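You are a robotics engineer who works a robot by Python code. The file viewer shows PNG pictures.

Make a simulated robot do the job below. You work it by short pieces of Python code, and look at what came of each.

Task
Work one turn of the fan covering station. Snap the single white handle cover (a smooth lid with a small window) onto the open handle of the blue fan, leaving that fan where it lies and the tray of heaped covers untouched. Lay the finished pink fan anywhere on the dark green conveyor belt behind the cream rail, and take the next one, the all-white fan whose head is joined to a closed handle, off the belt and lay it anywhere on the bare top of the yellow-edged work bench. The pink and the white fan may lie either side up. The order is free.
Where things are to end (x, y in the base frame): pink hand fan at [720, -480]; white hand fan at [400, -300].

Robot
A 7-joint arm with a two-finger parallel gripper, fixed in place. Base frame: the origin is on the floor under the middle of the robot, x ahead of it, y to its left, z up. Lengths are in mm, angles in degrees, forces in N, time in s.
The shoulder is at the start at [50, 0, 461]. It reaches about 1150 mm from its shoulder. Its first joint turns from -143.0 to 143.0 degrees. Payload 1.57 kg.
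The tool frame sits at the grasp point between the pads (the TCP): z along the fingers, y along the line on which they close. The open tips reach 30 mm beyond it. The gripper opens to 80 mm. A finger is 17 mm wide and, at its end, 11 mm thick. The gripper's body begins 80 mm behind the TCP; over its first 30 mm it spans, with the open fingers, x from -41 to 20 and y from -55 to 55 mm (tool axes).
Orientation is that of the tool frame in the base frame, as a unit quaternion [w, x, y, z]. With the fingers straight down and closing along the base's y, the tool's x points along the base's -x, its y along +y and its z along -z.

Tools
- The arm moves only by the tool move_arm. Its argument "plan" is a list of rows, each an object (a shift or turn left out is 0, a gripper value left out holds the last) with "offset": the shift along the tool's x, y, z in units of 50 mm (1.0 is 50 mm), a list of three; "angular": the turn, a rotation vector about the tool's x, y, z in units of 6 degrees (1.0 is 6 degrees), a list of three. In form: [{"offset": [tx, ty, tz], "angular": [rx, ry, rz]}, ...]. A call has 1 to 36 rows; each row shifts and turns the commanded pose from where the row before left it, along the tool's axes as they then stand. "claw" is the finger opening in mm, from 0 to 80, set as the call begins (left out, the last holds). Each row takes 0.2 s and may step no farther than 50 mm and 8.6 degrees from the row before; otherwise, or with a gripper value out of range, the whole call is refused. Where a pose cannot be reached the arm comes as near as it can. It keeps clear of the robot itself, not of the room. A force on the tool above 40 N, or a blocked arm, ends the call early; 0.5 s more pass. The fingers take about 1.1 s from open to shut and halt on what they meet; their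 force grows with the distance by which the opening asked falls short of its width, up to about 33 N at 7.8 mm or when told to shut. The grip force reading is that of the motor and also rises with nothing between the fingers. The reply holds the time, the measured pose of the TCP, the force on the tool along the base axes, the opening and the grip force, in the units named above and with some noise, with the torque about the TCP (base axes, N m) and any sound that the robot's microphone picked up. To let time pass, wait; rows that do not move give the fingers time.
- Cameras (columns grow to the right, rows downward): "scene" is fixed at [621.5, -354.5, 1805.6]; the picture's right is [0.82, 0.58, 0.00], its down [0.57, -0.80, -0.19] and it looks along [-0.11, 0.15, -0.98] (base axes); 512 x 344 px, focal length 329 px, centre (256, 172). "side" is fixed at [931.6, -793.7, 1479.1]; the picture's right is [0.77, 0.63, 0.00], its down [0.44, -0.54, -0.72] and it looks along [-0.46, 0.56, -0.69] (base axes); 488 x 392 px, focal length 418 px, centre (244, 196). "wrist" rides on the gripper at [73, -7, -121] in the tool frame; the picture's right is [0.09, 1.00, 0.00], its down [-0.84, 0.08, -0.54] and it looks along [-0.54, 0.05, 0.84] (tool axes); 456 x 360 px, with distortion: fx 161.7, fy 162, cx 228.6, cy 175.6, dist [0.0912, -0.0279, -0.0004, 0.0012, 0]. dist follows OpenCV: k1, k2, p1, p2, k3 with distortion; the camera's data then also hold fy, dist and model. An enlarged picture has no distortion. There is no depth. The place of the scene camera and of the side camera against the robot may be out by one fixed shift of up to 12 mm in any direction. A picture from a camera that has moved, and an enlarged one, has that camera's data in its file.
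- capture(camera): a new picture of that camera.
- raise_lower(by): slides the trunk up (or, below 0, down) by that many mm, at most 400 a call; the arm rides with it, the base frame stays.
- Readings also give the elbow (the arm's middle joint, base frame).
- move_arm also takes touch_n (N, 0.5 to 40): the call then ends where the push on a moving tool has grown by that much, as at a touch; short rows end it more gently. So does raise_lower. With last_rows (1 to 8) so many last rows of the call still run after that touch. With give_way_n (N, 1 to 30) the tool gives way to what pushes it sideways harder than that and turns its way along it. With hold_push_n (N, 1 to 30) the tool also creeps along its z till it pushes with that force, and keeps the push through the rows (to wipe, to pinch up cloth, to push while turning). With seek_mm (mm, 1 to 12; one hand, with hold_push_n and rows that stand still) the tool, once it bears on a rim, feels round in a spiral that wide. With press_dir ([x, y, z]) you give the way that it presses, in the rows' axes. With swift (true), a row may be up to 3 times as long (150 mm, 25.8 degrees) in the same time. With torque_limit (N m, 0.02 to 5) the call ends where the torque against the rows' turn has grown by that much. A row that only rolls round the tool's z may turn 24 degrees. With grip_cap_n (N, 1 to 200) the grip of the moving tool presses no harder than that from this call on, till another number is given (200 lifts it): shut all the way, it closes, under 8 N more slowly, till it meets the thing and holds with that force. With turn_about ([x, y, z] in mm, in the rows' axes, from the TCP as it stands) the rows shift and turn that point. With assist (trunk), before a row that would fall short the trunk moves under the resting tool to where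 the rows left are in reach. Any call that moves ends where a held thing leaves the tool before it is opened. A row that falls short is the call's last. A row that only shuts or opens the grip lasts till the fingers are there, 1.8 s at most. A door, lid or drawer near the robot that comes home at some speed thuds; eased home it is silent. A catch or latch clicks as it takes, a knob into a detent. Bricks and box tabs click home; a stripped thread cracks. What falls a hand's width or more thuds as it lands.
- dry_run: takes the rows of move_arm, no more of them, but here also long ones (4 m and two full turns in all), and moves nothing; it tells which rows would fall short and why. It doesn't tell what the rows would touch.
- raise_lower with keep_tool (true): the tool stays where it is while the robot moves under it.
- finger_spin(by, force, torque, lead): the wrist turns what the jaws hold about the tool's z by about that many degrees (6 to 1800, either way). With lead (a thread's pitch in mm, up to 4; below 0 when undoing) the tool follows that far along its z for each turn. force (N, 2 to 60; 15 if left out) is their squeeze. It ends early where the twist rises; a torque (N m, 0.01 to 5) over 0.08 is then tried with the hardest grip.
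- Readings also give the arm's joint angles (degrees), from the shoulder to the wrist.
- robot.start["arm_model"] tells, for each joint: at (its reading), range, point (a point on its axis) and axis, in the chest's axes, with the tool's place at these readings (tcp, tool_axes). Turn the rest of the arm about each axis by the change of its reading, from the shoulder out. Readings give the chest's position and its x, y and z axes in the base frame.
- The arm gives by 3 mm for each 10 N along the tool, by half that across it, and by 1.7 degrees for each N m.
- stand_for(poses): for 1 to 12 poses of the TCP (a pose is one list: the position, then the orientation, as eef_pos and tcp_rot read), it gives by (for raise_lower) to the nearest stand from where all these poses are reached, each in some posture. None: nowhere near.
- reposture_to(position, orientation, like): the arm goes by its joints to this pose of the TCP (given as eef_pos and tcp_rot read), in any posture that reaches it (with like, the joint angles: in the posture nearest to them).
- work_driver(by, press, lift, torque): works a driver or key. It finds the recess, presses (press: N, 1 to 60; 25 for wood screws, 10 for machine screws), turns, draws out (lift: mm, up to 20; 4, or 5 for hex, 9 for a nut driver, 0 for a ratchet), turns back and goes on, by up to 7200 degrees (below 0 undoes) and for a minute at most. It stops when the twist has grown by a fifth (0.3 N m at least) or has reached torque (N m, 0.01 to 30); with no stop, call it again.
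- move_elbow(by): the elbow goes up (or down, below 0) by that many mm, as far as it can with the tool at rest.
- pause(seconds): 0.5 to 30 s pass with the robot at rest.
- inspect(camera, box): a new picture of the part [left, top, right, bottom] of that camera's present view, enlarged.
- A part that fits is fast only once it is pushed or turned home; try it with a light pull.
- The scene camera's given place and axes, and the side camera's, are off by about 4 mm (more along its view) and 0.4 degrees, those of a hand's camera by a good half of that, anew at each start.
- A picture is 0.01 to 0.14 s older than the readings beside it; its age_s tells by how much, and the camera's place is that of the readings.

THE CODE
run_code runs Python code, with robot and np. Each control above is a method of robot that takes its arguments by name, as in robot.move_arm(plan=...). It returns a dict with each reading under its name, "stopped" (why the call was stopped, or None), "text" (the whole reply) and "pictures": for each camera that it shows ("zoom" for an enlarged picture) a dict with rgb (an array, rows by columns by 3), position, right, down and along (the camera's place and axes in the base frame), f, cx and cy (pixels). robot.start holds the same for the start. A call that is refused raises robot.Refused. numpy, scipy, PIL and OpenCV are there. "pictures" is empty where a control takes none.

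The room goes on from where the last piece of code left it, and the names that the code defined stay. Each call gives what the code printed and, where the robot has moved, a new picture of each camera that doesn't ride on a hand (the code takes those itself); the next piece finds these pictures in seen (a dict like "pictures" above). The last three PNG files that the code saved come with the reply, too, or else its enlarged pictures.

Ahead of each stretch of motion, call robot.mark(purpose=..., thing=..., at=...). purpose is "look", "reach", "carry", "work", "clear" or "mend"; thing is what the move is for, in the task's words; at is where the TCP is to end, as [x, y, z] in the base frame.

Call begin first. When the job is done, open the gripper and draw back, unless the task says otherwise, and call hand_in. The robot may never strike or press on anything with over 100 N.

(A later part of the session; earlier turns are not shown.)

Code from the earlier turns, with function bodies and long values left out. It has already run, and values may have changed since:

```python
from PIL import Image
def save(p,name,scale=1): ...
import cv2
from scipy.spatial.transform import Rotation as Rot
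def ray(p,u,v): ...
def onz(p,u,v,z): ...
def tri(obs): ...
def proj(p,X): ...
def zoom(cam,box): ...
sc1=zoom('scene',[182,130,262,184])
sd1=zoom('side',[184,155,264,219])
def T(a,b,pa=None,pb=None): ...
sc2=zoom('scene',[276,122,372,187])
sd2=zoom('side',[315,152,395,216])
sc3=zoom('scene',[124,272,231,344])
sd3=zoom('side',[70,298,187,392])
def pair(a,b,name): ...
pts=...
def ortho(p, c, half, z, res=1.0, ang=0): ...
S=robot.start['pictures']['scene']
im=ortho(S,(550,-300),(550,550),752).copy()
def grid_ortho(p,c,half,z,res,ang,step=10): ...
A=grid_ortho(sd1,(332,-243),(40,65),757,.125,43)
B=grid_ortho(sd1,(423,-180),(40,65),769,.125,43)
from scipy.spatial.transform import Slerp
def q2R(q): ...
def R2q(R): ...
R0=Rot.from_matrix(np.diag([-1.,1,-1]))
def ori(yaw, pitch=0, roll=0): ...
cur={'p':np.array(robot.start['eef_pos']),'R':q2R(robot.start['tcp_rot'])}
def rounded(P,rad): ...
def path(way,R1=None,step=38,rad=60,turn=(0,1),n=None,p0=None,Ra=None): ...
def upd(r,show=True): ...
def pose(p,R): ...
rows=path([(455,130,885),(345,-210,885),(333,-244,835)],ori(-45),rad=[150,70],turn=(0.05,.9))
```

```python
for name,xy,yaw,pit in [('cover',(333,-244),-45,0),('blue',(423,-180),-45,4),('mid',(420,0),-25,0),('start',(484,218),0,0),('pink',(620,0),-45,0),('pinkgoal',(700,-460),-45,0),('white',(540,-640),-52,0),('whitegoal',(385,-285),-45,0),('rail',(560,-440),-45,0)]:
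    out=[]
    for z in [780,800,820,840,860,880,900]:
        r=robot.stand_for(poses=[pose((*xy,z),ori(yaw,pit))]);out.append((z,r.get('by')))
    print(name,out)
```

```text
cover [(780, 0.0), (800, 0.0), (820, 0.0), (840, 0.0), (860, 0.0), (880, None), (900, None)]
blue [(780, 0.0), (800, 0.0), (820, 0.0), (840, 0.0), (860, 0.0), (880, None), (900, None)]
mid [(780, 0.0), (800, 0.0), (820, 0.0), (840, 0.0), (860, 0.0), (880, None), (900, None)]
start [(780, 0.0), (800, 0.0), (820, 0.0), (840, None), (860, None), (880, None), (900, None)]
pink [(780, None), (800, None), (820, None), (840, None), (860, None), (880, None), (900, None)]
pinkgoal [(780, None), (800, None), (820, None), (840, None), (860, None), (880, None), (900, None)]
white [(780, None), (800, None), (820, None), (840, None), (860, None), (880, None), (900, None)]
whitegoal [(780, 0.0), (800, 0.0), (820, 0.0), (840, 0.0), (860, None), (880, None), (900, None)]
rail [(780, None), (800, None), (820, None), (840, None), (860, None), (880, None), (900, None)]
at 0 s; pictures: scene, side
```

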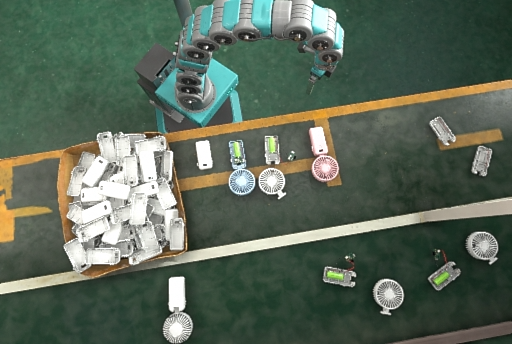

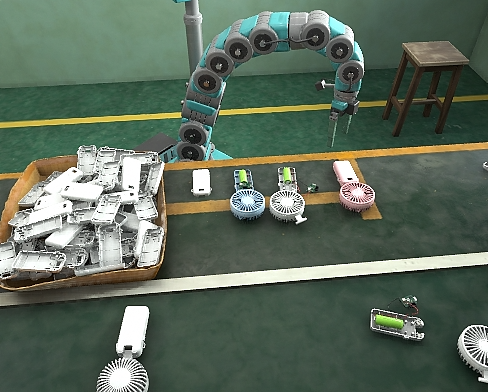

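```python
import time
t=time.time()
for name,xy,yaw in [('pink',(620,0),-45),('pinkgoal',(695,-455),-45),('white',(530,-630),-52),('whitegoal',(385,-285),-45)]:
    for pit in [10,20,30,35,40,45,50]:
        out=[]
        for z in [780,820,860,900]:
            r=robot.stand_for(poses=[pose((*xy,z),ori(yaw,pit))]);out.append((z,r.get('by')))
        print(name,pit,out)
print(time.time()-t)
```

```text
pink 10 [(780, 0.0), (820, 0.0), (860, None), (900, None)]
pink 20 [(780, 0.0), (820, 0.0), (860, 0.0), (900, None)]
pink 30 [(780, 0.0), (820, 0.0), (860, 0.0), (900, 0.0)]
pink 35 [(780, 0.0), (820, 0.0), (860, 0.0), (900, 0.0)]
pink 40 [(780, 0.0), (820, 0.0), (860, 0.0), (900, 0.0)]
pink 45 [(780, 0.0), (820, 0.0), (860, 0.0), (900, 0.0)]
pink 50 [(780, 0.0), (820, 0.0), (860, 0.0), (900, 0.0)]
pinkgoal 10 [(780, None), (820, None), (860, None), (900, None)]
pinkgoal 20 [(780, None), (820, None), (860, None), (900, None)]
pinkgoal 30 [(780, None), (820, None), (860, None), (900, None)]
pinkgoal 35 [(780, 0.0), (820, None), (860, None), (900, None)]
pinkgoal 40 [(780, 0.0), (820, 0.0), (860, None), (900, None)]
pinkgoal 45 [(780, 0.0), (820, 0.0), (860, 0.0), (900, None)]
pinkgoal 50 [(780, 0.0), (820, 0.0), (860, 0.0), (900, 0.0)]
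white 10 [(780, None), (820, None), (860, None), (900, None)]
white 20 [(780, None), (820, None), (860, None), (900, None)]
white 30 [(780, None), (820, None), (860, None), (900, None)]
white 35 [(780, 0.0), (820, None), (860, None), (900, None)]
white 40 [(780, 0.0), (820, 0.0), (860, None), (900, None)]
white 45 [(780, 0.0), (820, 0.0), (860, 0.0), (900, None)]
white 50 [(780, 0.0), (820, 0.0), (860, 0.0), (900, 0.0)]
whitegoal 10 [(780, 0.0), (820, 0.0), (860, 0.0), (900, 0.0)]
whitegoal 20 [(780, 0.0), (820, 0.0), (860, 0.0), (900, 0.0)]
whitegoal 30 [(780, 0.0), (820, 0.0), (860, 0.0), (900, 0.0)]
whitegoal 35 [(780, 0.0), (820, 0.0), (860, 0.0), (900, 0.0)]
whitegoal 40 [(780, 0.0), (820, 0.0), (860, 0.0), (900, 0.0)]
whitegoal 45 [(780, 0.0), (820, 0.0), (860, 0.0), (900, 0.0)]
whitegoal 50 [(780, 0.0), (820, 0.0), (860, 0.0), (900, 0.0)]
12.692586183547974
at 0 s; pictures: scene, side
```

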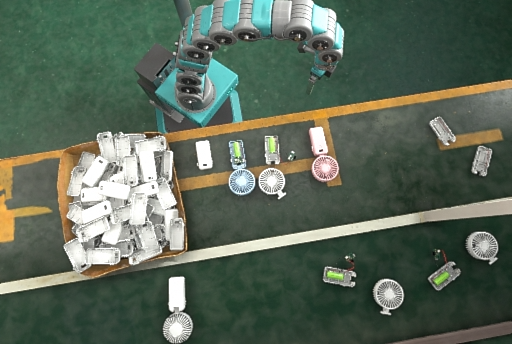

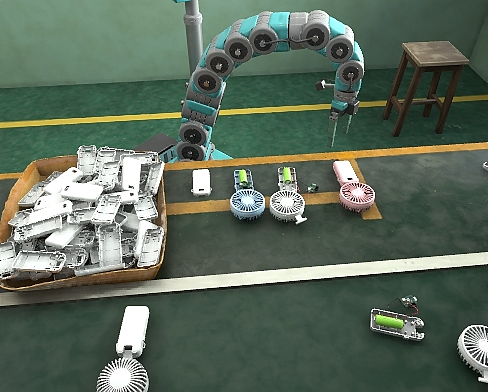

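```python
rows=path([(440,130,845),(345,-210,845),(333,-244,825)],ori(-45),rad=[140,70],turn=(0.05,.9))
print(len(rows));print(robot.dry_run(plan=rows)['text'])
g1=zoom('side',[285,65,390,150]);g2=zoom('scene',[268,35,364,100])
save(g1,'a.png',2);save(g2,'b.png',2)
wz0=zoom('wrist',[140,110,320,252]);save(wz0,'c.png',2)
print({a:b for a,b in wz0.items() if a!='rgb'})
for s in(-1,1):
    X=cur['p']+cur['R'].apply([0,s*40,30]);print(X,proj(g1,X)*2,proj(g2,X)*2,proj(wz0,X)*2)
```

```text
16
every row is in reach
{'position': array([410.1, 212.6, 859.5]), 'right': array([-9.150e-02,  9.958e-01, -9.000e-04]), 'down': array([0.8371, 0.0773, 0.5416]), 'along': array([ 0.5394,  0.0488, -0.8407]), 'f': 416.8, 'cx': 224.9, 'cy': 166.3, 'age_s': 0.028}
[483.5001012  178.54028036 706.58045952] [[436.07755695 729.54036917]] [[457.71600482 564.36616941]] [[247.0437526  212.37961226]]
[483.65978024 258.53996036 706.42014048] [[556.3501832  621.93106926]] [[587.76533124 386.27079105]] [[641.10188433 245.72912909]]
at 0 s; pictures: scene, side, a.png, b.png, c.png
```

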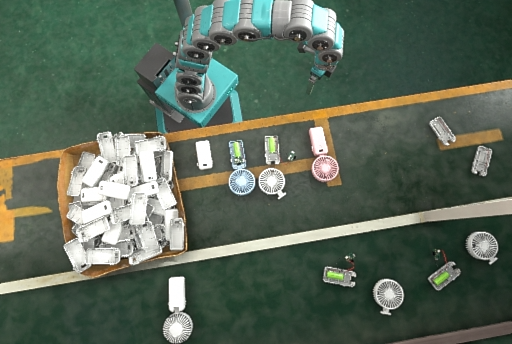

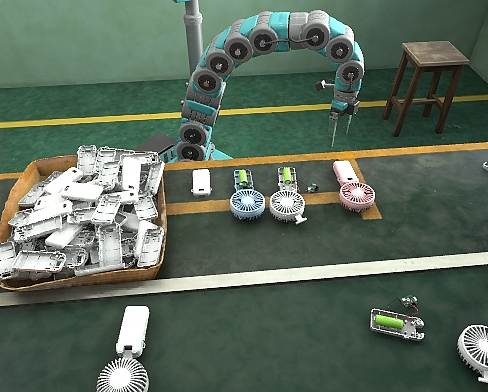

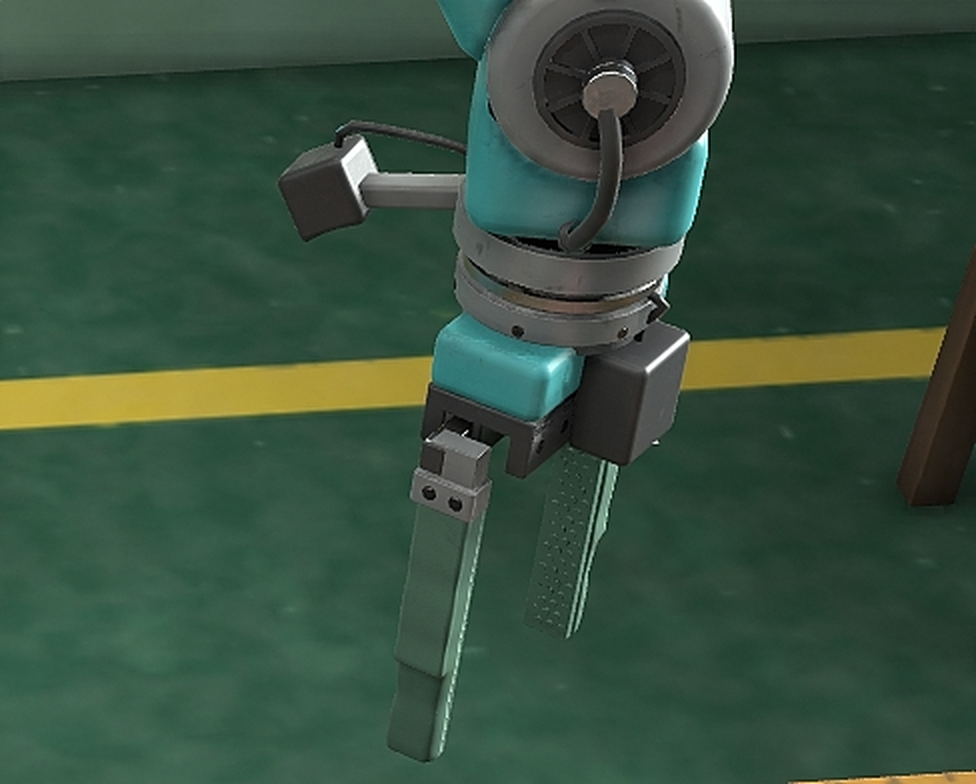

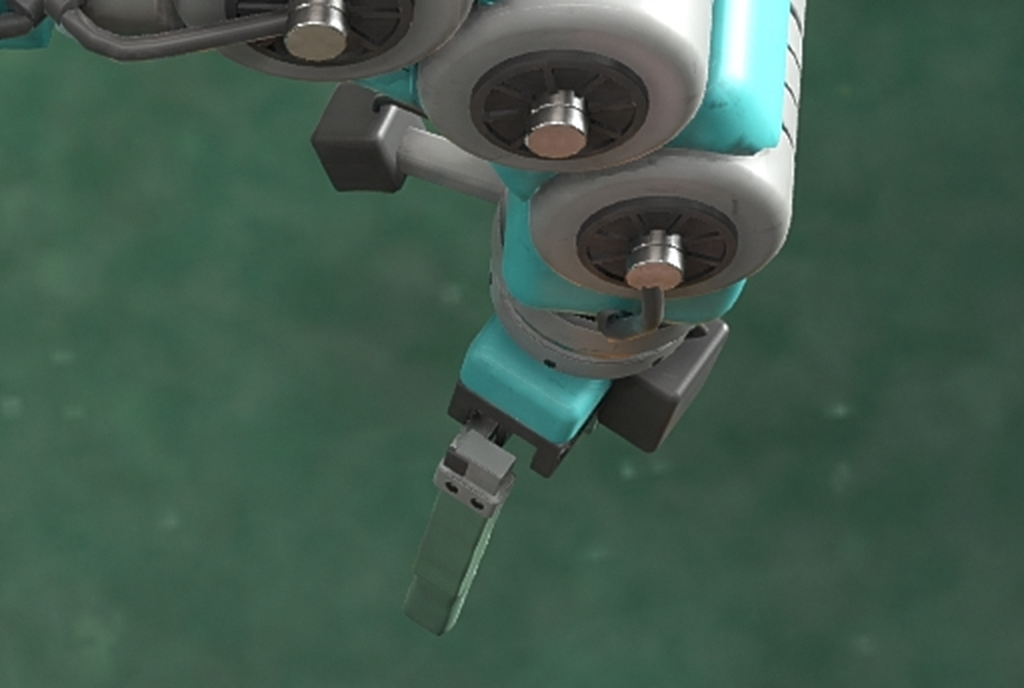

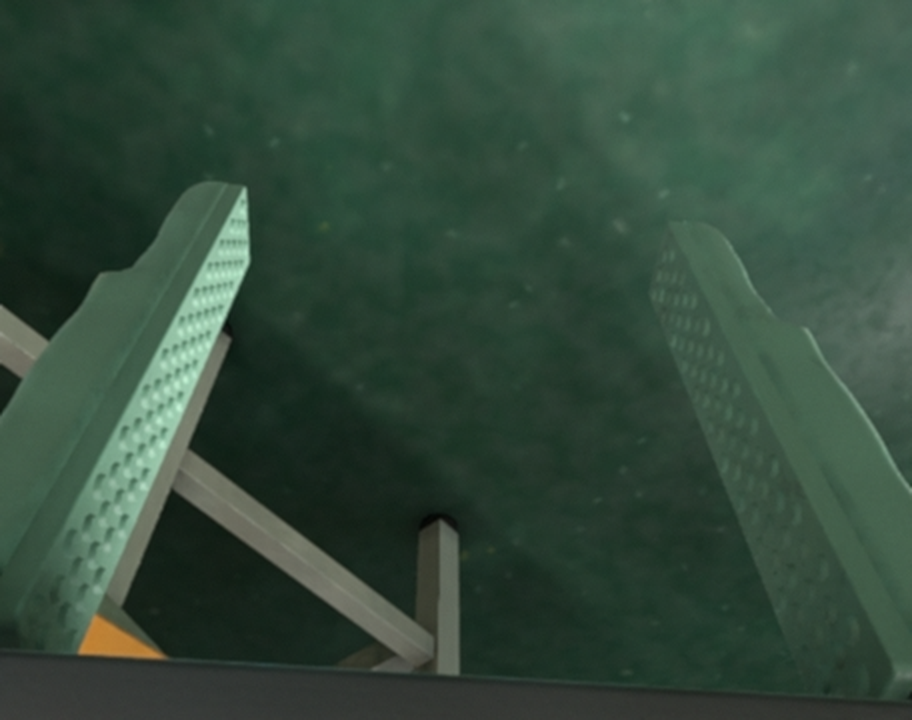

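```python
robot.mark(purpose='reach',thing='white handle cover',at=[328,-234,825])
rows=path([(440,130,845),(342,-200,845),(328,-234,825)],ori(-45),rad=[140,70],turn=(0.05,.9))
r=upd(robot.move_arm(plan=rows,claw=64))
w1=robot.capture(camera='wrist');print(w1['text']);w1=w1['pictures']['wrist'];save(w1,'a.png',2)
P1=dict(cur)
```

```text
clock: 3.7
eef_pos: [328.4, -236.0, 823.6]
tcp_rot: [0.0, 0.381, 0.925, 0.004]
contact_force: [-1.2, -0.2, 0.1]
wrist_torque: [0.01, -0.03, -0.02]
width: 63.9
grasp_force: 0.0
joint angles: [10.8, -1.4, 14.0, 16.7, -30.6, 38.1, 22.5]
elbow: [108.4, -144.7, 1059.0]
joints allow a turn about the tool's z of: [190.0, -200.0]
trunk travel left (down, up): [-181.0, 29.0]
chest position: [0.3, 1.2, 545.3]
chest axes: [[1.0, 0.0, -0.0002], [0.0, 1.0, 0.0001], [0.0002, -0.0001, 1.0]]
yaw,pitch,roll [-44.77  -0.17   0.42] stopped None
taken
at 4 s; pictures: scene, side, a.png
```

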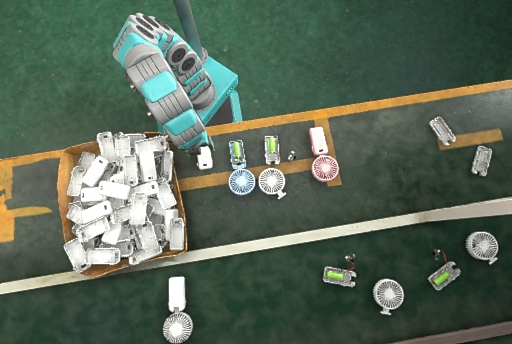

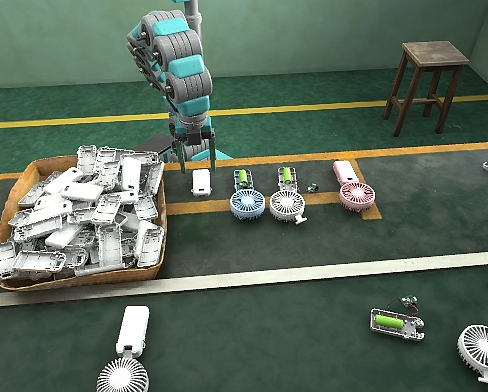

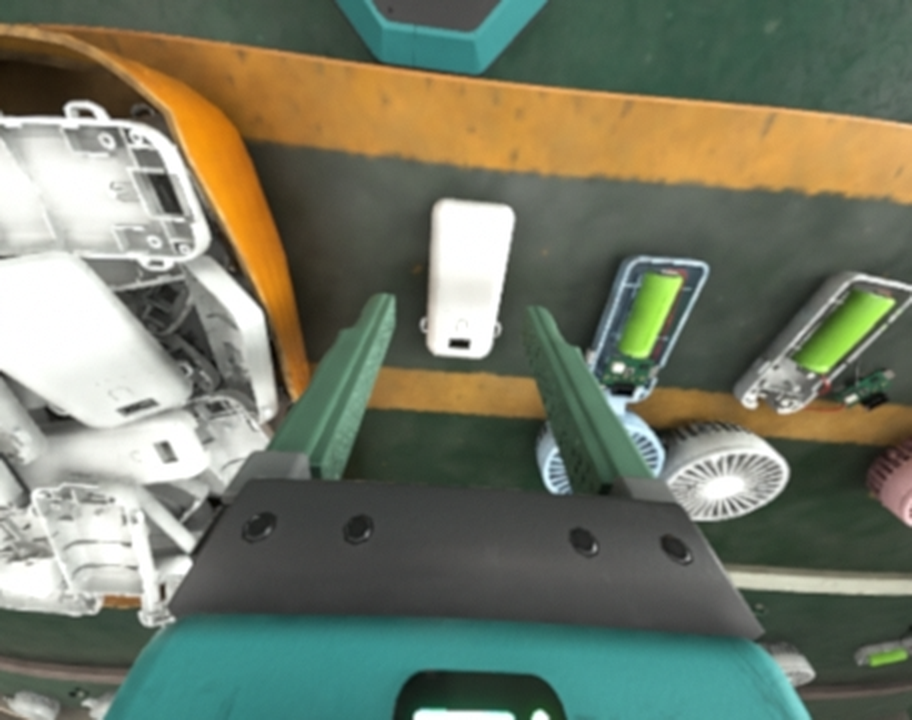

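```python
w1c=zoom('wrist',[180,95,294,185]);w1b=zoom('wrist',[270,120,380,207])
s1=zoom('side',[160,120,260,200])
save(w1c,'a.png',2);save(w1b,'b.png',2);save(s1,'c.png',2)
for p in (w1,w1c,w1b): print({a:b for a,b in p.items() if a!='rgb'})
for s in(-1,1):
  for x in (-8.5,8.5):
    X=cur['p']+cur['R'].apply([x,s*32,30]);print(X,proj(s1,X)*2,proj(w1c,X)*2)
```

```text
{'position': array([ 270. , -190.1,  944.8]), 'right': array([0.6357, 0.772 , 0.0058]), 'down': array([ 0.6469, -0.5367,  0.5418]), 'along': array([ 0.4214, -0.3406, -0.8405]), 'f': 161.7, 'cx': 228.6, 'cy': 175.6, 'fy': 162.0, 'dist': array([ 0.0912, -0.0279, -0.0004,  0.0012,  0.    ]), 'model': 'radial', 'age_s': 0.046}
{'position': array([ 270. , -190.1,  944.8]), 'right': array([0.6357, 0.772 , 0.0058]), 'down': array([ 0.6469, -0.5367,  0.5418]), 'along': array([ 0.4214, -0.3406, -0.8405]), 'f': 654.8, 'cx': 195.1, 'cy': 320.1, 'age_s': 0.046}
{'position': array([ 270. , -190.1,  944.8]), 'right': array([0.6357, 0.772 , 0.0058]), 'down': array([ 0.6469, -0.5367,  0.5418]), 'along': array([ 0.4214, -0.3406, -0.8405]), 'f': 678.5, 'cx': -157.9, 'cy': 229.1, 'age_s': 0.046}
[ 311.98848204 -264.48071946  793.33846175] [[263.92281038 510.72717883]] [[147.17823094 525.03044515]]
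[ 299.92000096 -252.50787169  793.39023623] [[263.60436082 468.47984809]] [[146.06344156 402.99370193]]
[ 357.06273249 -219.04848412  793.81168223] [[511.51657652 492.90175938]] [[632.72416979 565.09169347]]
[ 344.99425141 -207.07563634  793.86345671] [[508.38372043 451.03111803]] [[658.84867996 447.62056993]]
at 4 s; pictures: a.png, b.png, c.png
```

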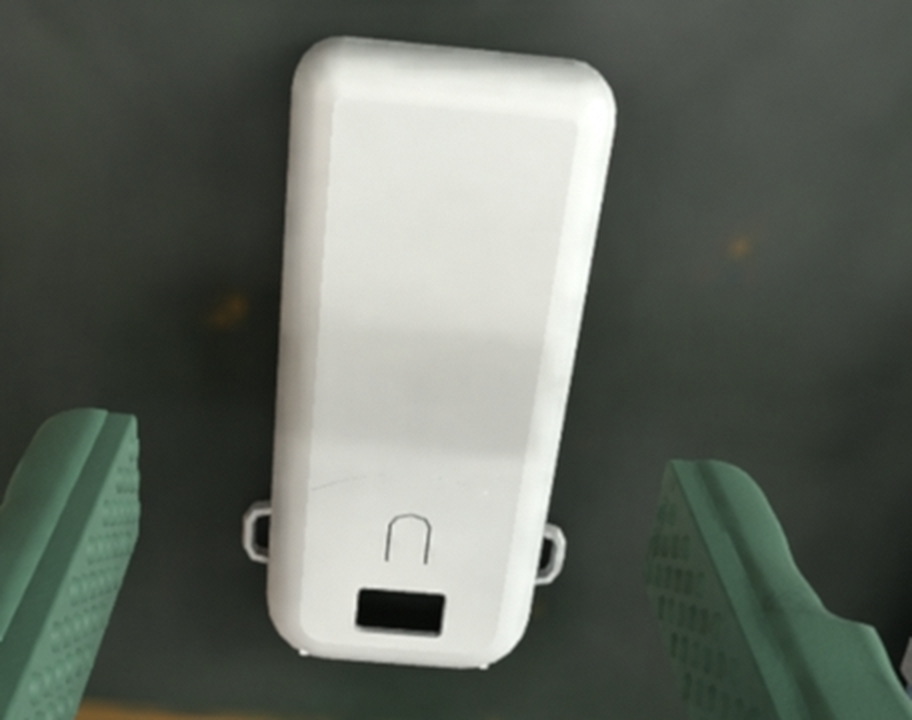

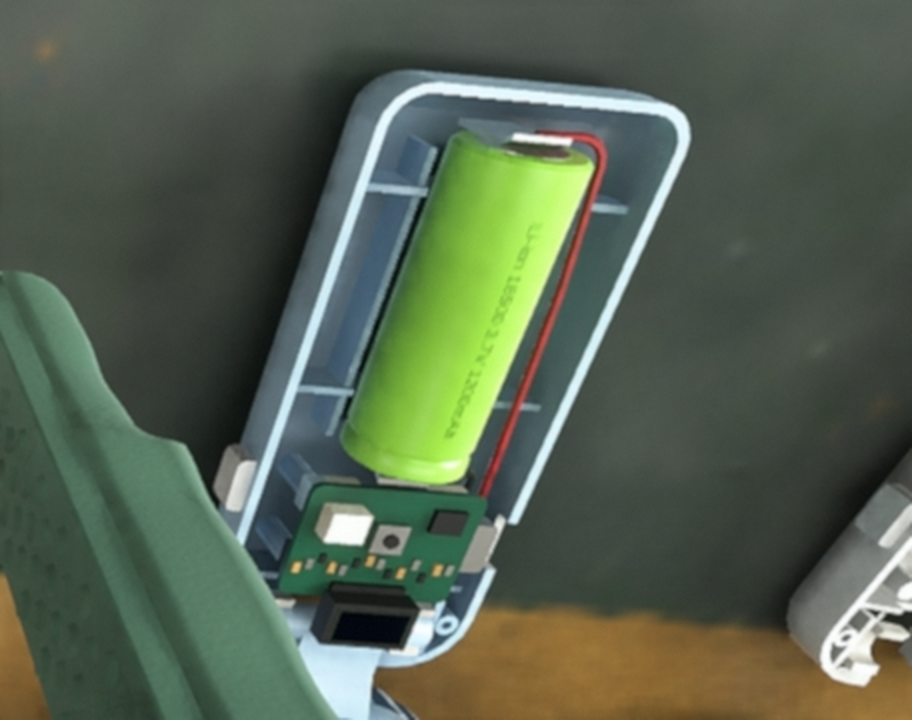

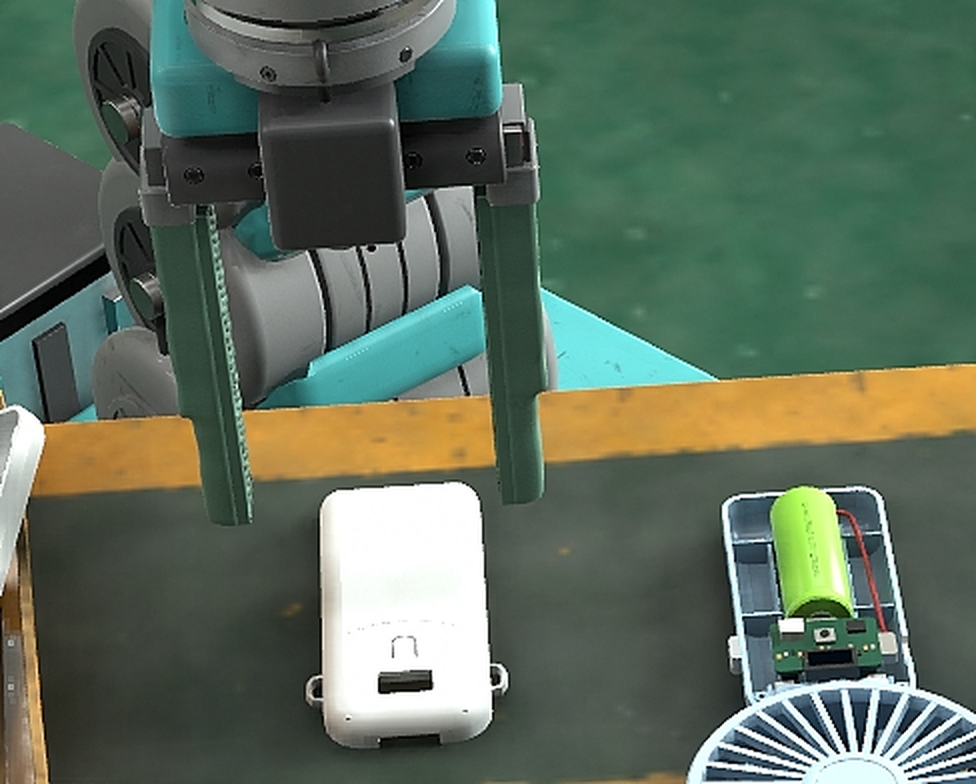

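```python
from scipy.optimize import least_squares
P0={'p':np.array(robot.start['eef_pos']),'R':q2R(robot.start['tcp_rot'])}
poses={0:P0,1:P1}
OBS=[]  # (cam, picture, pose id, point name, U, V) in 2x pixels
def add(cam,p,pid,d):
    for k,(U,V) in d.items(): OBS.append((cam,p,pid,k,U/2,V/2))
add('scene',sc1,None,{'spot':(440,206),'spot2':(166,310),'c_tl':(269,434),'c_tr':(323,427),'c_br':(327,457),'c_bl':(273,465),'c_arch':(288,378),'button':(722,384),'wcomp':(686,378),'chip':(753,367),'hub':(764,657),'disp':(730,434),'bossR':(804,445)})
add('side',sd1,None,{'spot':(412,261),'spot2':(73,334),'c_tl':(180,412),'c_tr':(247,409),'c_br':(248,435),'c_bl':(179,439),'c_arch':(212,367),'button':(739,365),'wcomp':(696,354),'chip':(777,353),'hub':(777,553),'disp':(746,393)})
add('wrist',w1c,1,{'spot':(739,247),'spot2':(229,311),'c_tl':(357,588),'c_tr':(446,594),'c_br':(442,637),'c_bl':(355,630),'c_arch':(410,514)})
add('wrist',w1b,1,{'spot':(46,49),'button':(391,541),'wcomp':(350,527),'chip':(450,523),'disp':(368,628),'bossR':(447,625)})
add('scene',sc2,None,{'pspot':(769,79),'pspotw':(682,134),'pspot3':(336,77),'p_tl':(458,293),'p_tr':(502,286),'p_br':(507,311),'p_bl':(462,318),'p_arch':(472,247),'p_hub':(529,484)})
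add('side',sd2,None,{'pspot':(817,206),'pspotw':(698,253),'pspot3':(193,180),'p_tl':(391,319),'p_tr':(456,315),'p_br':(467,338),'p_bl':(401,343),'p_arch':(406,277),'p_hub':(521,492)})
add('scene',sc3,None,{'w_nl':(476,334),'w_nr':(525,331),'w_hub':(498,551),'w_fl':(452,375),'w_fr':(556,369)})
add('side',sd3,None,{'w_nl':(448,397),'w_nr':(522,397),'w_hub':(417,669),'w_fl':(404,452),'w_fr':(553,453)})
TIPS=[] # cam, pic, pose id, (sx, sy, width), U,V
def addtip(cam,p,pid,w,d):
    for (sx,sy),(U,V) in d.items(): TIPS.append((cam,p,pid,(sx,sy,w),U/2,V/2))
addtip('wrist',wz0,0,80.2,{(1,-1):(246,186),(-1,-1):(249,263),(1,1):(669,222),(-1,1):(650,295)})
addtip('wrist',w1c,1,64,{(1,-1):(136,416),(-1,-1):(140,527),(1,1):(671,460),(-1,1):(645,572)})
addtip('side',s1,1,64,{(-1,-1):(253,523),(-1,1):(501,504)})
addtip('side',g1,0,80.2,{(-1,-1):(443,754),(-1,1):(567,639),(1,1):(524,625)})
addtip('scene',g2,0,80.2,{(-1,-1):(454,623)})
def campose(cam,p,pid,x,ids):
    M=np.array([p['right'],p['down'],p['along']]).T;o=np.array(p['position'],float)
    i={'scene':0,'side':6,'wrist':12}[cam]
    o=o+M@x[i:i+3];M=M@Rot.from_rotvec(np.radians(x[i+3:i+6])).as_matrix()
    if cam!='wrist': o=o+x[18:21]
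    elif pid in ids:
        j=24+6*ids.index(pid);D=Rot.from_rotvec(np.radians(x[j+3:j+6])).as_matrix();t=poses[pid]['p']
        o=t+x[j:j+3]+D@(o-t);M=D@M
    return o,M
TABLE=['spot','spot2','pspot','pspotw','pspot3']
def bundle(verbose=True):
    ids=sorted(poses);names=sorted({o[3] for o in OBS});n0=24+6*len(ids)+1
    X0=[tri([(o[1],o[4],o[5]) for o in OBS if o[3]==k])[0] for k in names]
    x0=np.r_[np.zeros(n0-1),750,np.ravel(X0)]
    sig=np.r_[[3,3,8,.3,.3,.3]*2,[1.7,1.7,4,.17,.17,.17],[6]*3,[.7,.3,.7],[.3,.3,.3,.1,.1,.1]*len(ids)]
    def res(x):
        r=[];cache={}
        def cp(cam,p,pid):
            k=(cam,id(p))
            if k not in cache: cache[k]=campose(cam,p,pid,x,ids)
            return cache[k]
        for cam,p,pid,k,u,v in OBS:
            o,M=cp(cam,p,pid);j=n0+3*names.index(k);c=M.T@(x[j:j+3]-o)
            r+=[(p['f']*c[0]/c[2]+p['cx']-u)/.6,(p['f']*c[1]/c[2]+p['cy']-v)/.6]
        for cam,p,pid,(sx,sy,w),u,v in TIPS:
            o,M=cp(cam,p,pid);j=24+6*ids.index(pid)
            X=poses[pid]['p']+x[j:j+3]+(Rot.from_rotvec(np.radians(x[j+3:j+6]))*poses[pid]['R']).apply([sx*(8.3+x[21]),sy*(w/2+x[22]),30+x[23]])
            c=M.T@(X-o);r+=[(p['f']*c[0]/c[2]+p['cx']-u)/1.,(p['f']*c[1]/c[2]+p['cy']-v)/1.]
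        for k in TABLE: r.append((x[n0+3*names.index(k)+2]-x[n0-1])/.2)
        return np.r_[r,x[:n0-1]/sig]
    s=least_squares(res,x0,loss='soft_l1',f_scale=2);x=s.x;sd=np.sqrt(np.diag(np.linalg.inv(s.jac.T@s.jac)))
    PT={k:x[n0+3*i:n0+3*i+3] for i,k in enumerate(names)}
    if verbose:
        print('cost',round(s.cost,1),'n',len(s.fun)-len(x),'table',x[n0-1].round(2),sd[n0-1].round(2));print(x[:24].round(2));print(x[24:n0-1].round(2).reshape(-1,6))
        for i,k in enumerate(names): print(k,PT[k].round(1),sd[n0+3*i:n0+3*i+3].round(1))
        for i,o in enumerate(OBS+TIPS):
            e=s.fun[2*i:2*i+2]
            if np.abs(e).max()>2.3: print('  out',o[0],o[2],o[3],e.round(1))
    return x,ids,PT
BX,BI,PT=bundle()
def fix(cam,p,pid=None):
    o,M=campose(cam,p,pid,BX,BI);q=dict(p);q.update(position=o,right=M[:,0],down=M[:,1],along=M[:,2]);return q
```

```text
cost 61.3 n 83 table 749.29 0.86
[-0.99 -0.91 -4.34  0.37  0.08 -0.43  2.57  0.41 -7.14  0.02 -0.28 -0.
 -0.52 -1.49  1.63  0.03 -0.    0.01  5.16  3.47  4.65 -0.29  0.89 -0.14]
[[ 0.09 -0.1  -0.02  0.02 -0.01  0.  ]
 [-0.11  0.09  0.01  0.02 -0.01  0.02]]
bossR [ 464.1 -183.9  767.6] [0.5 0.5 0.9]
button [ 438.3 -183.9  770.9] [0.4 0.4 0.9]
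c_arch [ 344.5 -246.6  760.3] [0.4 0.4 0.9]
c_bl [ 355.2 -267.1  760.5] [0.4 0.4 0.9]
c_br [ 365.4 -257.   760.4] [0.4 0.4 0.9]
c_tl [ 349.4 -261.4  760.7] [0.4 0.4 0.9]
c_tr [ 359.5 -251.4  760.3] [0.4 0.4 0.9]
chip [ 441.7 -175.4  770.1] [0.4 0.4 0.9]
disp [ 448.2 -194.   775.3] [0.5 0.4 0.9]
hub [ 491.1 -236.4  788.2] [0.6 0.5 1.1]
p_arch [626.3  11.3 777.7] [0.6 1.  1.1]
p_bl [636.6  -9.7 779.1] [0.6 1.  1.1]
p_br [6.466e+02 2.000e-01 7.794e+02] [0.6 1.  1.1]
p_hub [681.4 -43.8 787.9] [0.7 1.  1.2]
p_tl [631.   -3.7 778.7] [0.6 1.  1.1]
p_tr [640.9   6.2 778.6] [0.6 1.  1.1]
pspot [672.8 123.5 749.3] [0.6 1.1 0.9]
pspot3 [559.8  42.7 749.3] [0.5 0.8 0.9]
pspotw [659.9  91.7 749.3] [0.6 1.1 0.9]
spot [ 345.6 -185.   749.3] [0.4 0.4 0.9]
spot2 [ 304.8 -249.6  749.3] [0.4 0.4 0.9]
w_fl [ 550.6 -671.7  777.7] [1.3 1.  1.7]
w_fr [ 575.5 -651.7  777.8] [1.3 1.  1.7]
w_hub [ 594.1 -700.2  786.8] [1.4 1.  1.8]
w_nl [ 548.9 -658.   778.7] [1.3 1.  1.7]
w_nr [ 561.1 -648.1  778.9] [1.3 1.  1.7]
wcomp [ 430.1 -187.9  772.3] [0.4 0.4 0.9]
  out wrist 0 (1, -1, 80.2) [-2.6 -2.4]
  out wrist 0 (-1, -1, 80.2) [-2.4 -4. ]
  out wrist 0 (1, 1, 80.2) [-4.7 -2.3]
  out wrist 0 (-1, 1, 80.2) [-4.1 -3.7]
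  out wrist 1 (-1, -1, 64) [0.9 2.9]
at 4 s; pictures: none, as the robot has not moved
```

```python
for i in range(4):
    c=robot.capture(camera='wrist');p=c['pictures']['wrist'];print({k:v for k,v in c.items() if k not in('pictures',)},p['position'],p['along'],p['right'])
for i in range(4):
    c=robot.dry_run(plan=[{'offset':[0,0,.1]}]);print({k:v for k,v in c.items() if k not in('pictures',)})
for P,p in((P0,wz0),(P1,w1c)):
    Ri=P['R'].inv();print(Ri.apply(p['position']-P['p']).round(2),Ri.apply(p['along']).round(4),Ri.apply(p['right']).round(4))
a=robot.start['pictures']['wrist']['rgb'];b=w1['rgb']
Image.fromarray(np.vstack([a[130:330,60:400],b[130:330,60:400]])).resize((1020,1200),Image.LANCZOS).save('a.png')
save(zoom('wrist',[140,110,320,252]),'b.png',2)
```

```text
{'stopped': None, 'text': 'taken', 'taken': ''} [ 270.  -190.1  944.8] [ 0.4214 -0.3406 -0.8405] [0.6357 0.772  0.0058]
{'stopped': None, 'text': 'taken', 'taken': ''} [ 270.  -190.1  944.8] [ 0.4214 -0.3406 -0.8405] [0.6357 0.772  0.0058]
{'stopped': None, 'text': 'taken', 'taken': ''} [ 270.  -190.1  944.8] [ 0.4214 -0.3406 -0.8405] [0.6357 0.772  0.0058]
{'stopped': None, 'text': 'taken', 'taken': ''} [ 270.  -190.1  944.8] [ 0.4214 -0.3406 -0.8405] [0.6357 0.772  0.0058]
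{'stopped': None, 'text': 'every row is in reach', 'every row is in reach': ''}
{'stopped': None, 'text': 'every row is in reach', 'every row is in reach': ''}
{'stopped': None, 'text': 'every row is in reach', 'every row is in reach': ''}
{'stopped': None, 'text': 'every row is in reach', 'every row is in reach': ''}
[  74.08   -6.39 -122.69] [-0.5427  0.0516  0.8384] [ 9.350e-02  9.956e-01 -7.000e-04]
[  74.15   -7.65 -121.03] [-0.5416  0.0488  0.8392] [0.0924 0.9958 0.0018]
at 4 s; pictures: scene, side, a.png, b.png
```

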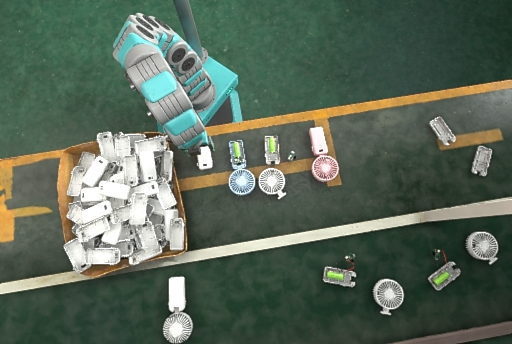

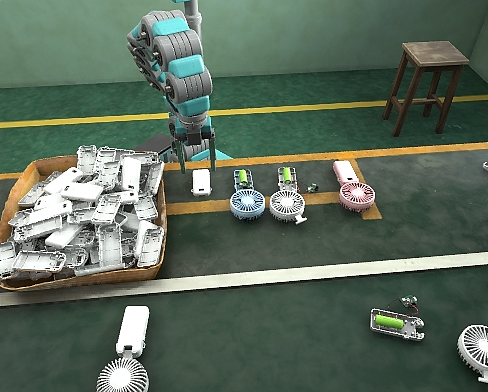

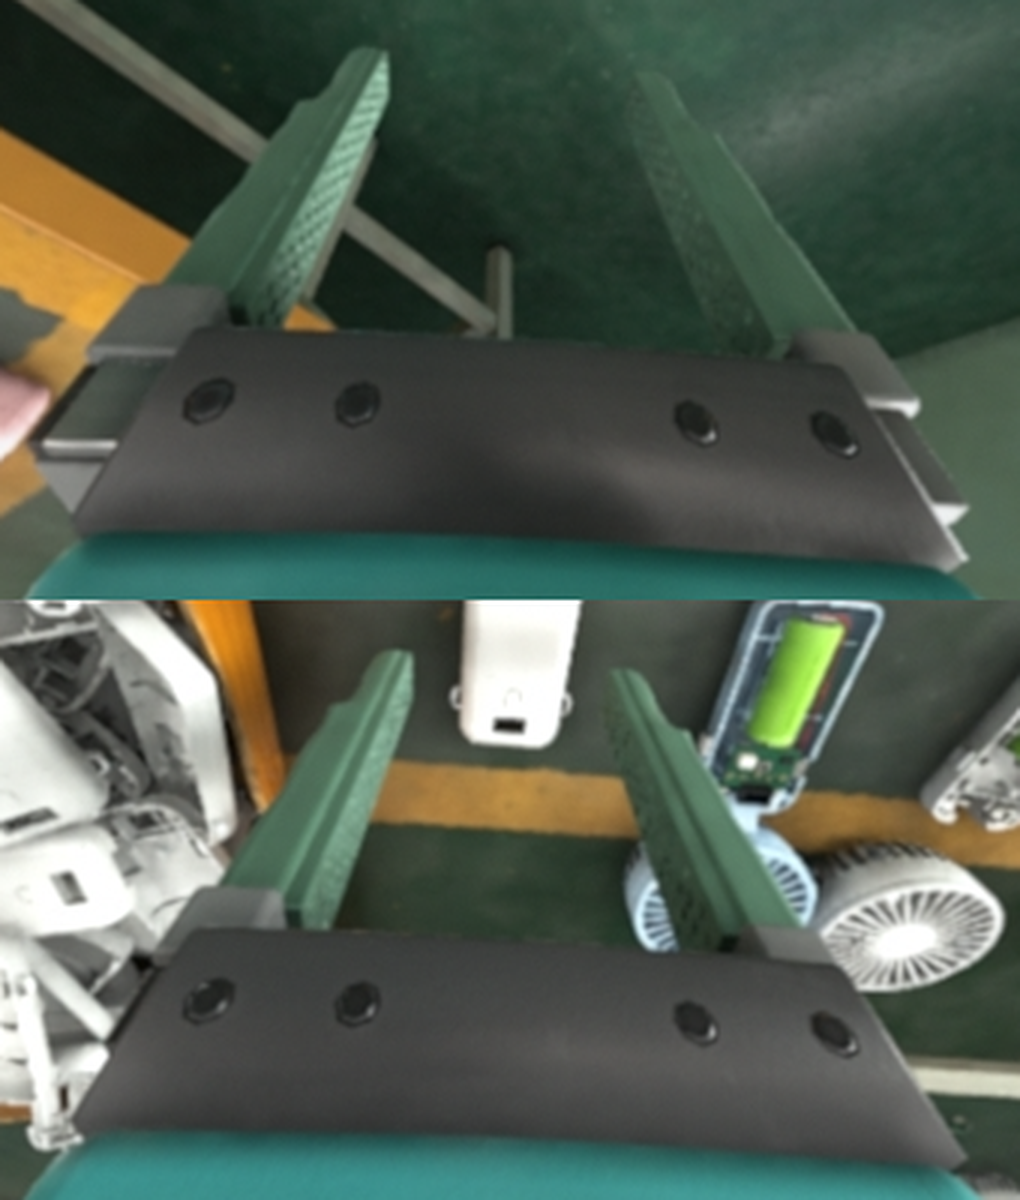

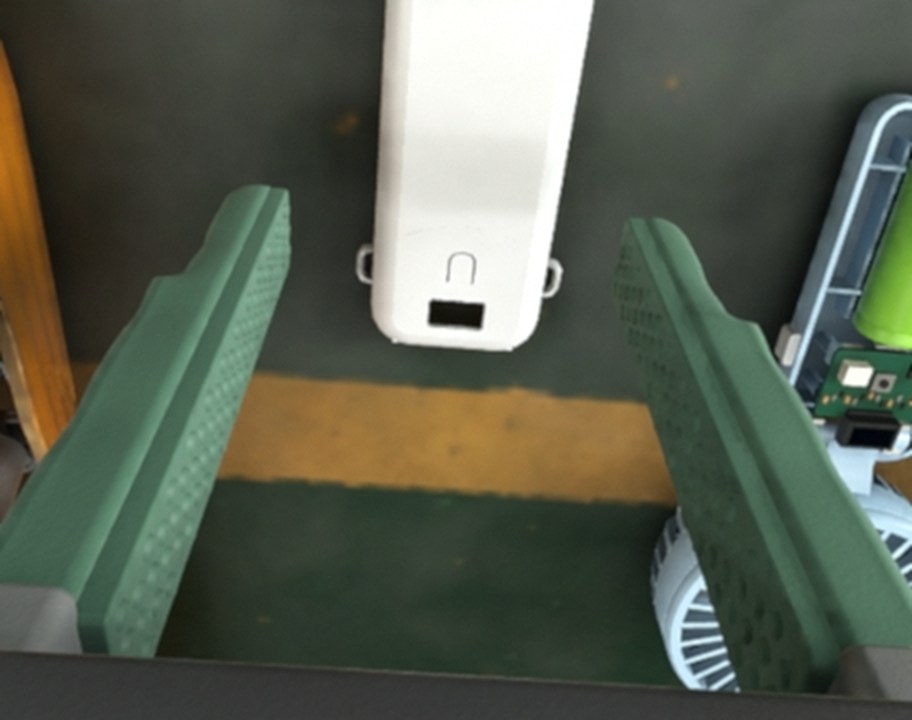

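```python
def camR(p): return Rot.from_matrix(np.array([p['right'],p['down'],p['along']]).T)
HE=[(dict(P0),wz0),(dict(P1),w1c)]
def handeye():
    global Rct,tct
    Rct=Rot.concatenate([P['R'].inv()*camR(p) for P,p in HE]).mean()
    ts=np.array([(camR(p)*Rct.inv()).inv().apply(p['position']-P['p']) for P,p in HE])
    tct=np.clip(ts.mean(0),[72.6,-7.4,-121.4],[73.4,-6.6,-120.6]);print(ts.round(2),tct)
def toolpose(p):
    R=camR(p)*Rct.inv();return {'p':np.array(p['position'])-R.apply(tct),'R':R}
def ypr(R): return np.round((R*R0.inv()).as_euler('ZYX',degrees=True)*[1,-1,1],2)
handeye();WP={0:wz0,1:w1c};poses={k:toolpose(p) for k,p in WP.items()}
for k,v in poses.items(): print(k,v['p'].round(2),ypr(v['R']))
BX,BI,PT=bundle()
A=grid_ortho(fix('wrist',w1c,1),(332,-235),(35,60),752,.125,45)
B=grid_ortho(fix('scene',sc1),(332,-235),(35,60),753,.125,45)
C=grid_ortho(fix('side',sd1),(332,-235),(35,60),749.5,.125,45)
Image.fromarray(np.hstack([A,B,C])).save('a.png')
```

```text
[[  74.     -6.19 -122.75]
 [  74.23   -7.85 -120.98]] [  73.4          -7.02089033 -121.4       ]
0 [483.1  219.43 737.85] [-0.09 -0.19 -0.04]
1 [ 327.23 -236.    823.17] [-44.8   -0.21   0.35]
cost 29.9 n 83 table 749.21 0.86
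[-1.32 -1.31 -7.08  0.49  0.11 -0.47  2.77  1.36 -8.31  0.19 -0.28 -0.03
 -1.07 -2.22  1.15  0.03  0.02 -0.    5.9   1.78  3.73 -0.25  0.99 -0.15]
[[ 0.1  -0.14 -0.09  0.01 -0.01  0.  ]
 [-0.11  0.13  0.08  0.02 -0.01  0.03]]
bossR [ 463.4 -183.6  767.4] [0.5 0.5 0.9]
button [ 437.6 -183.6  770.7] [0.4 0.4 0.9]
c_arch [ 343.7 -246.4  760.1] [0.4 0.4 0.9]
c_bl [ 354.4 -267.   760.2] [0.4 0.4 0.9]
c_br [ 364.6 -256.9  760.2] [0.4 0.4 0.9]
c_tl [ 348.6 -261.3  760.4] [0.4 0.4 0.9]
c_tr [ 358.7 -251.2  760. ] [0.4 0.4 0.9]
chip [ 441.  -175.   769.9] [0.4 0.4 0.9]
disp [ 447.5 -193.7  775.1] [0.5 0.4 0.9]
hub [ 490.6 -236.2  787.8] [0.6 0.5 1.1]
p_arch [626.   12.3 777.6] [0.6 1.  1.1]
p_bl [636.2  -8.8 778.9] [0.6 1.  1.1]
p_br [646.3   1.2 779.2] [0.6 1.  1.1]
p_hub [681.2 -43.  787.5] [0.7 1.  1.2]
p_tl [630.7  -2.8 778.5] [0.6 1.  1.1]
p_tr [640.6   7.1 778.4] [0.6 1.  1.1]
pspot [672.5 124.9 749.2] [0.6 1.1 0.9]
pspot3 [559.2  43.8 749.2] [0.5 0.8 0.9]
pspotw [659.5  93.  749.2] [0.6 1.  0.9]
spot [ 344.7 -184.7  749.2] [0.4 0.4 0.9]
spot2 [ 303.9 -249.4  749.2] [0.4 0.4 0.9]
w_fl [ 550.5 -672.6  776.2] [1.3 1.  1.7]
w_fr [ 575.4 -652.5  776.4] [1.3 0.9 1.7]
w_hub [ 594.1 -701.1  785.3] [1.4 1.  1.9]
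w_nl [ 548.7 -658.8  777.4] [1.3 1.  1.7]
w_nr [ 560.9 -648.8  777.5] [1.3 0.9 1.7]
wcomp [ 429.4 -187.6  772.1] [0.4 0.4 0.9]
at 4 s; pictures: a.png
```

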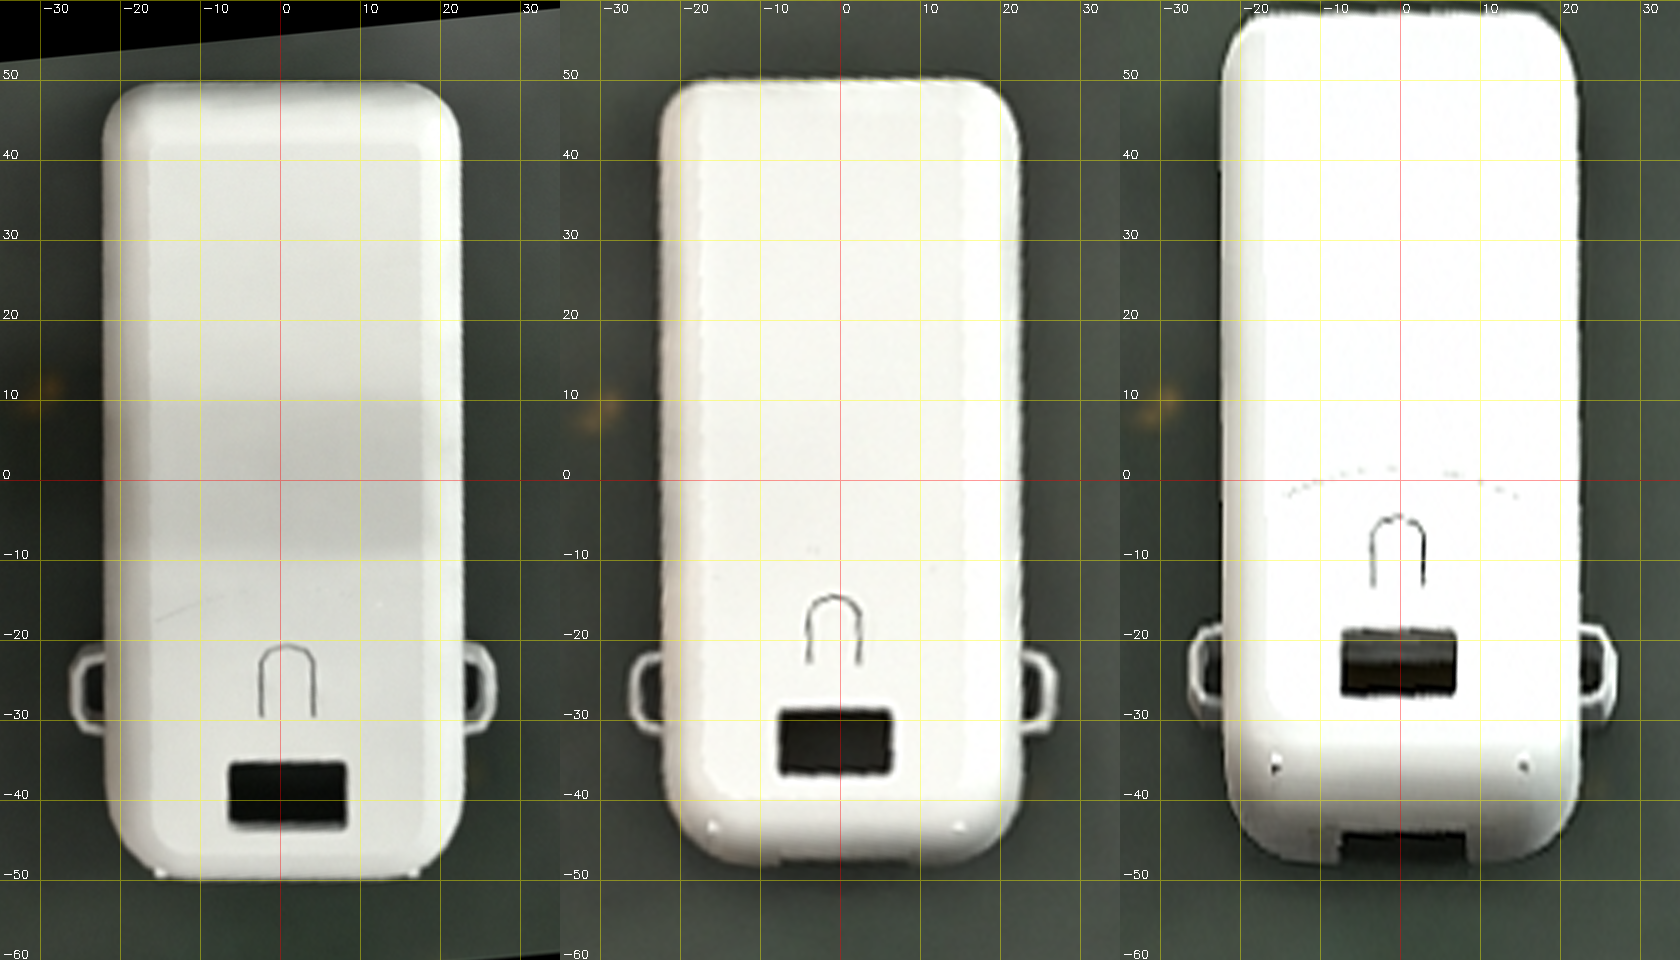

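```python
def sync(r,show=True):
    P={'p':np.array(r['eef_pos']),'R':q2R(r['tcp_rot'])}
    p=robot.capture(camera='wrist')['pictures']['wrist'];HE.append((P,p));cur.update(toolpose(p))
    if show: print(r['text']);print('by camera',cur['p'].round(2),ypr(cur['R']),'stopped',r['stopped'])
    return p
cur.update(poses[1])
robot.mark(purpose='reach',thing='white handle cover',at=[331.4,-234.2,781])
r=robot.move_arm(plan=path([(331.4,-234.2,805),(331.4,-234.2,782)],ori(-44.9),n=5,rad=15),claw=56)
w2=sync(r);w2c=zoom('wrist',[165,95,305,205]);s2=zoom('side',[165,150,245,214]);k2=zoom('scene',[162,126,246,182])
save(w2c,'a.png',2);save(s2,'b.png',2);save(k2,'c.png',2)
```

```text
clock: 5.0
eef_pos: [332.3, -233.6, 783.2]
tcp_rot: [0.003, 0.381, 0.924, -0.001]
contact_force: [-0.5, -0.2, 0.3]
wrist_torque: [-0.01, -0.03, -0.02]
width: 56.3
grasp_force: 0.1
joint angles: [13.5, -1.9, 15.0, 19.5, -31.2, 35.2, 25.1]
elbow: [102.9, -153.2, 1045.5]
joints allow a turn about the tool's z of: [200.0, -210.0]
trunk travel left (down, up): [-181.0, 29.0]
chest position: [0.3, 1.1, 545.2]
chest axes: [[1.0, 0.0, -0.0001], [0.0, 1.0, 0.0001], [0.0001, -0.0001, 1.0]]
by camera [ 333.23 -234.15  783.01] [-44.84   0.07   0.15] stopped None
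at 5 s; pictures: scene, side, a.png, b.png, c.png
```

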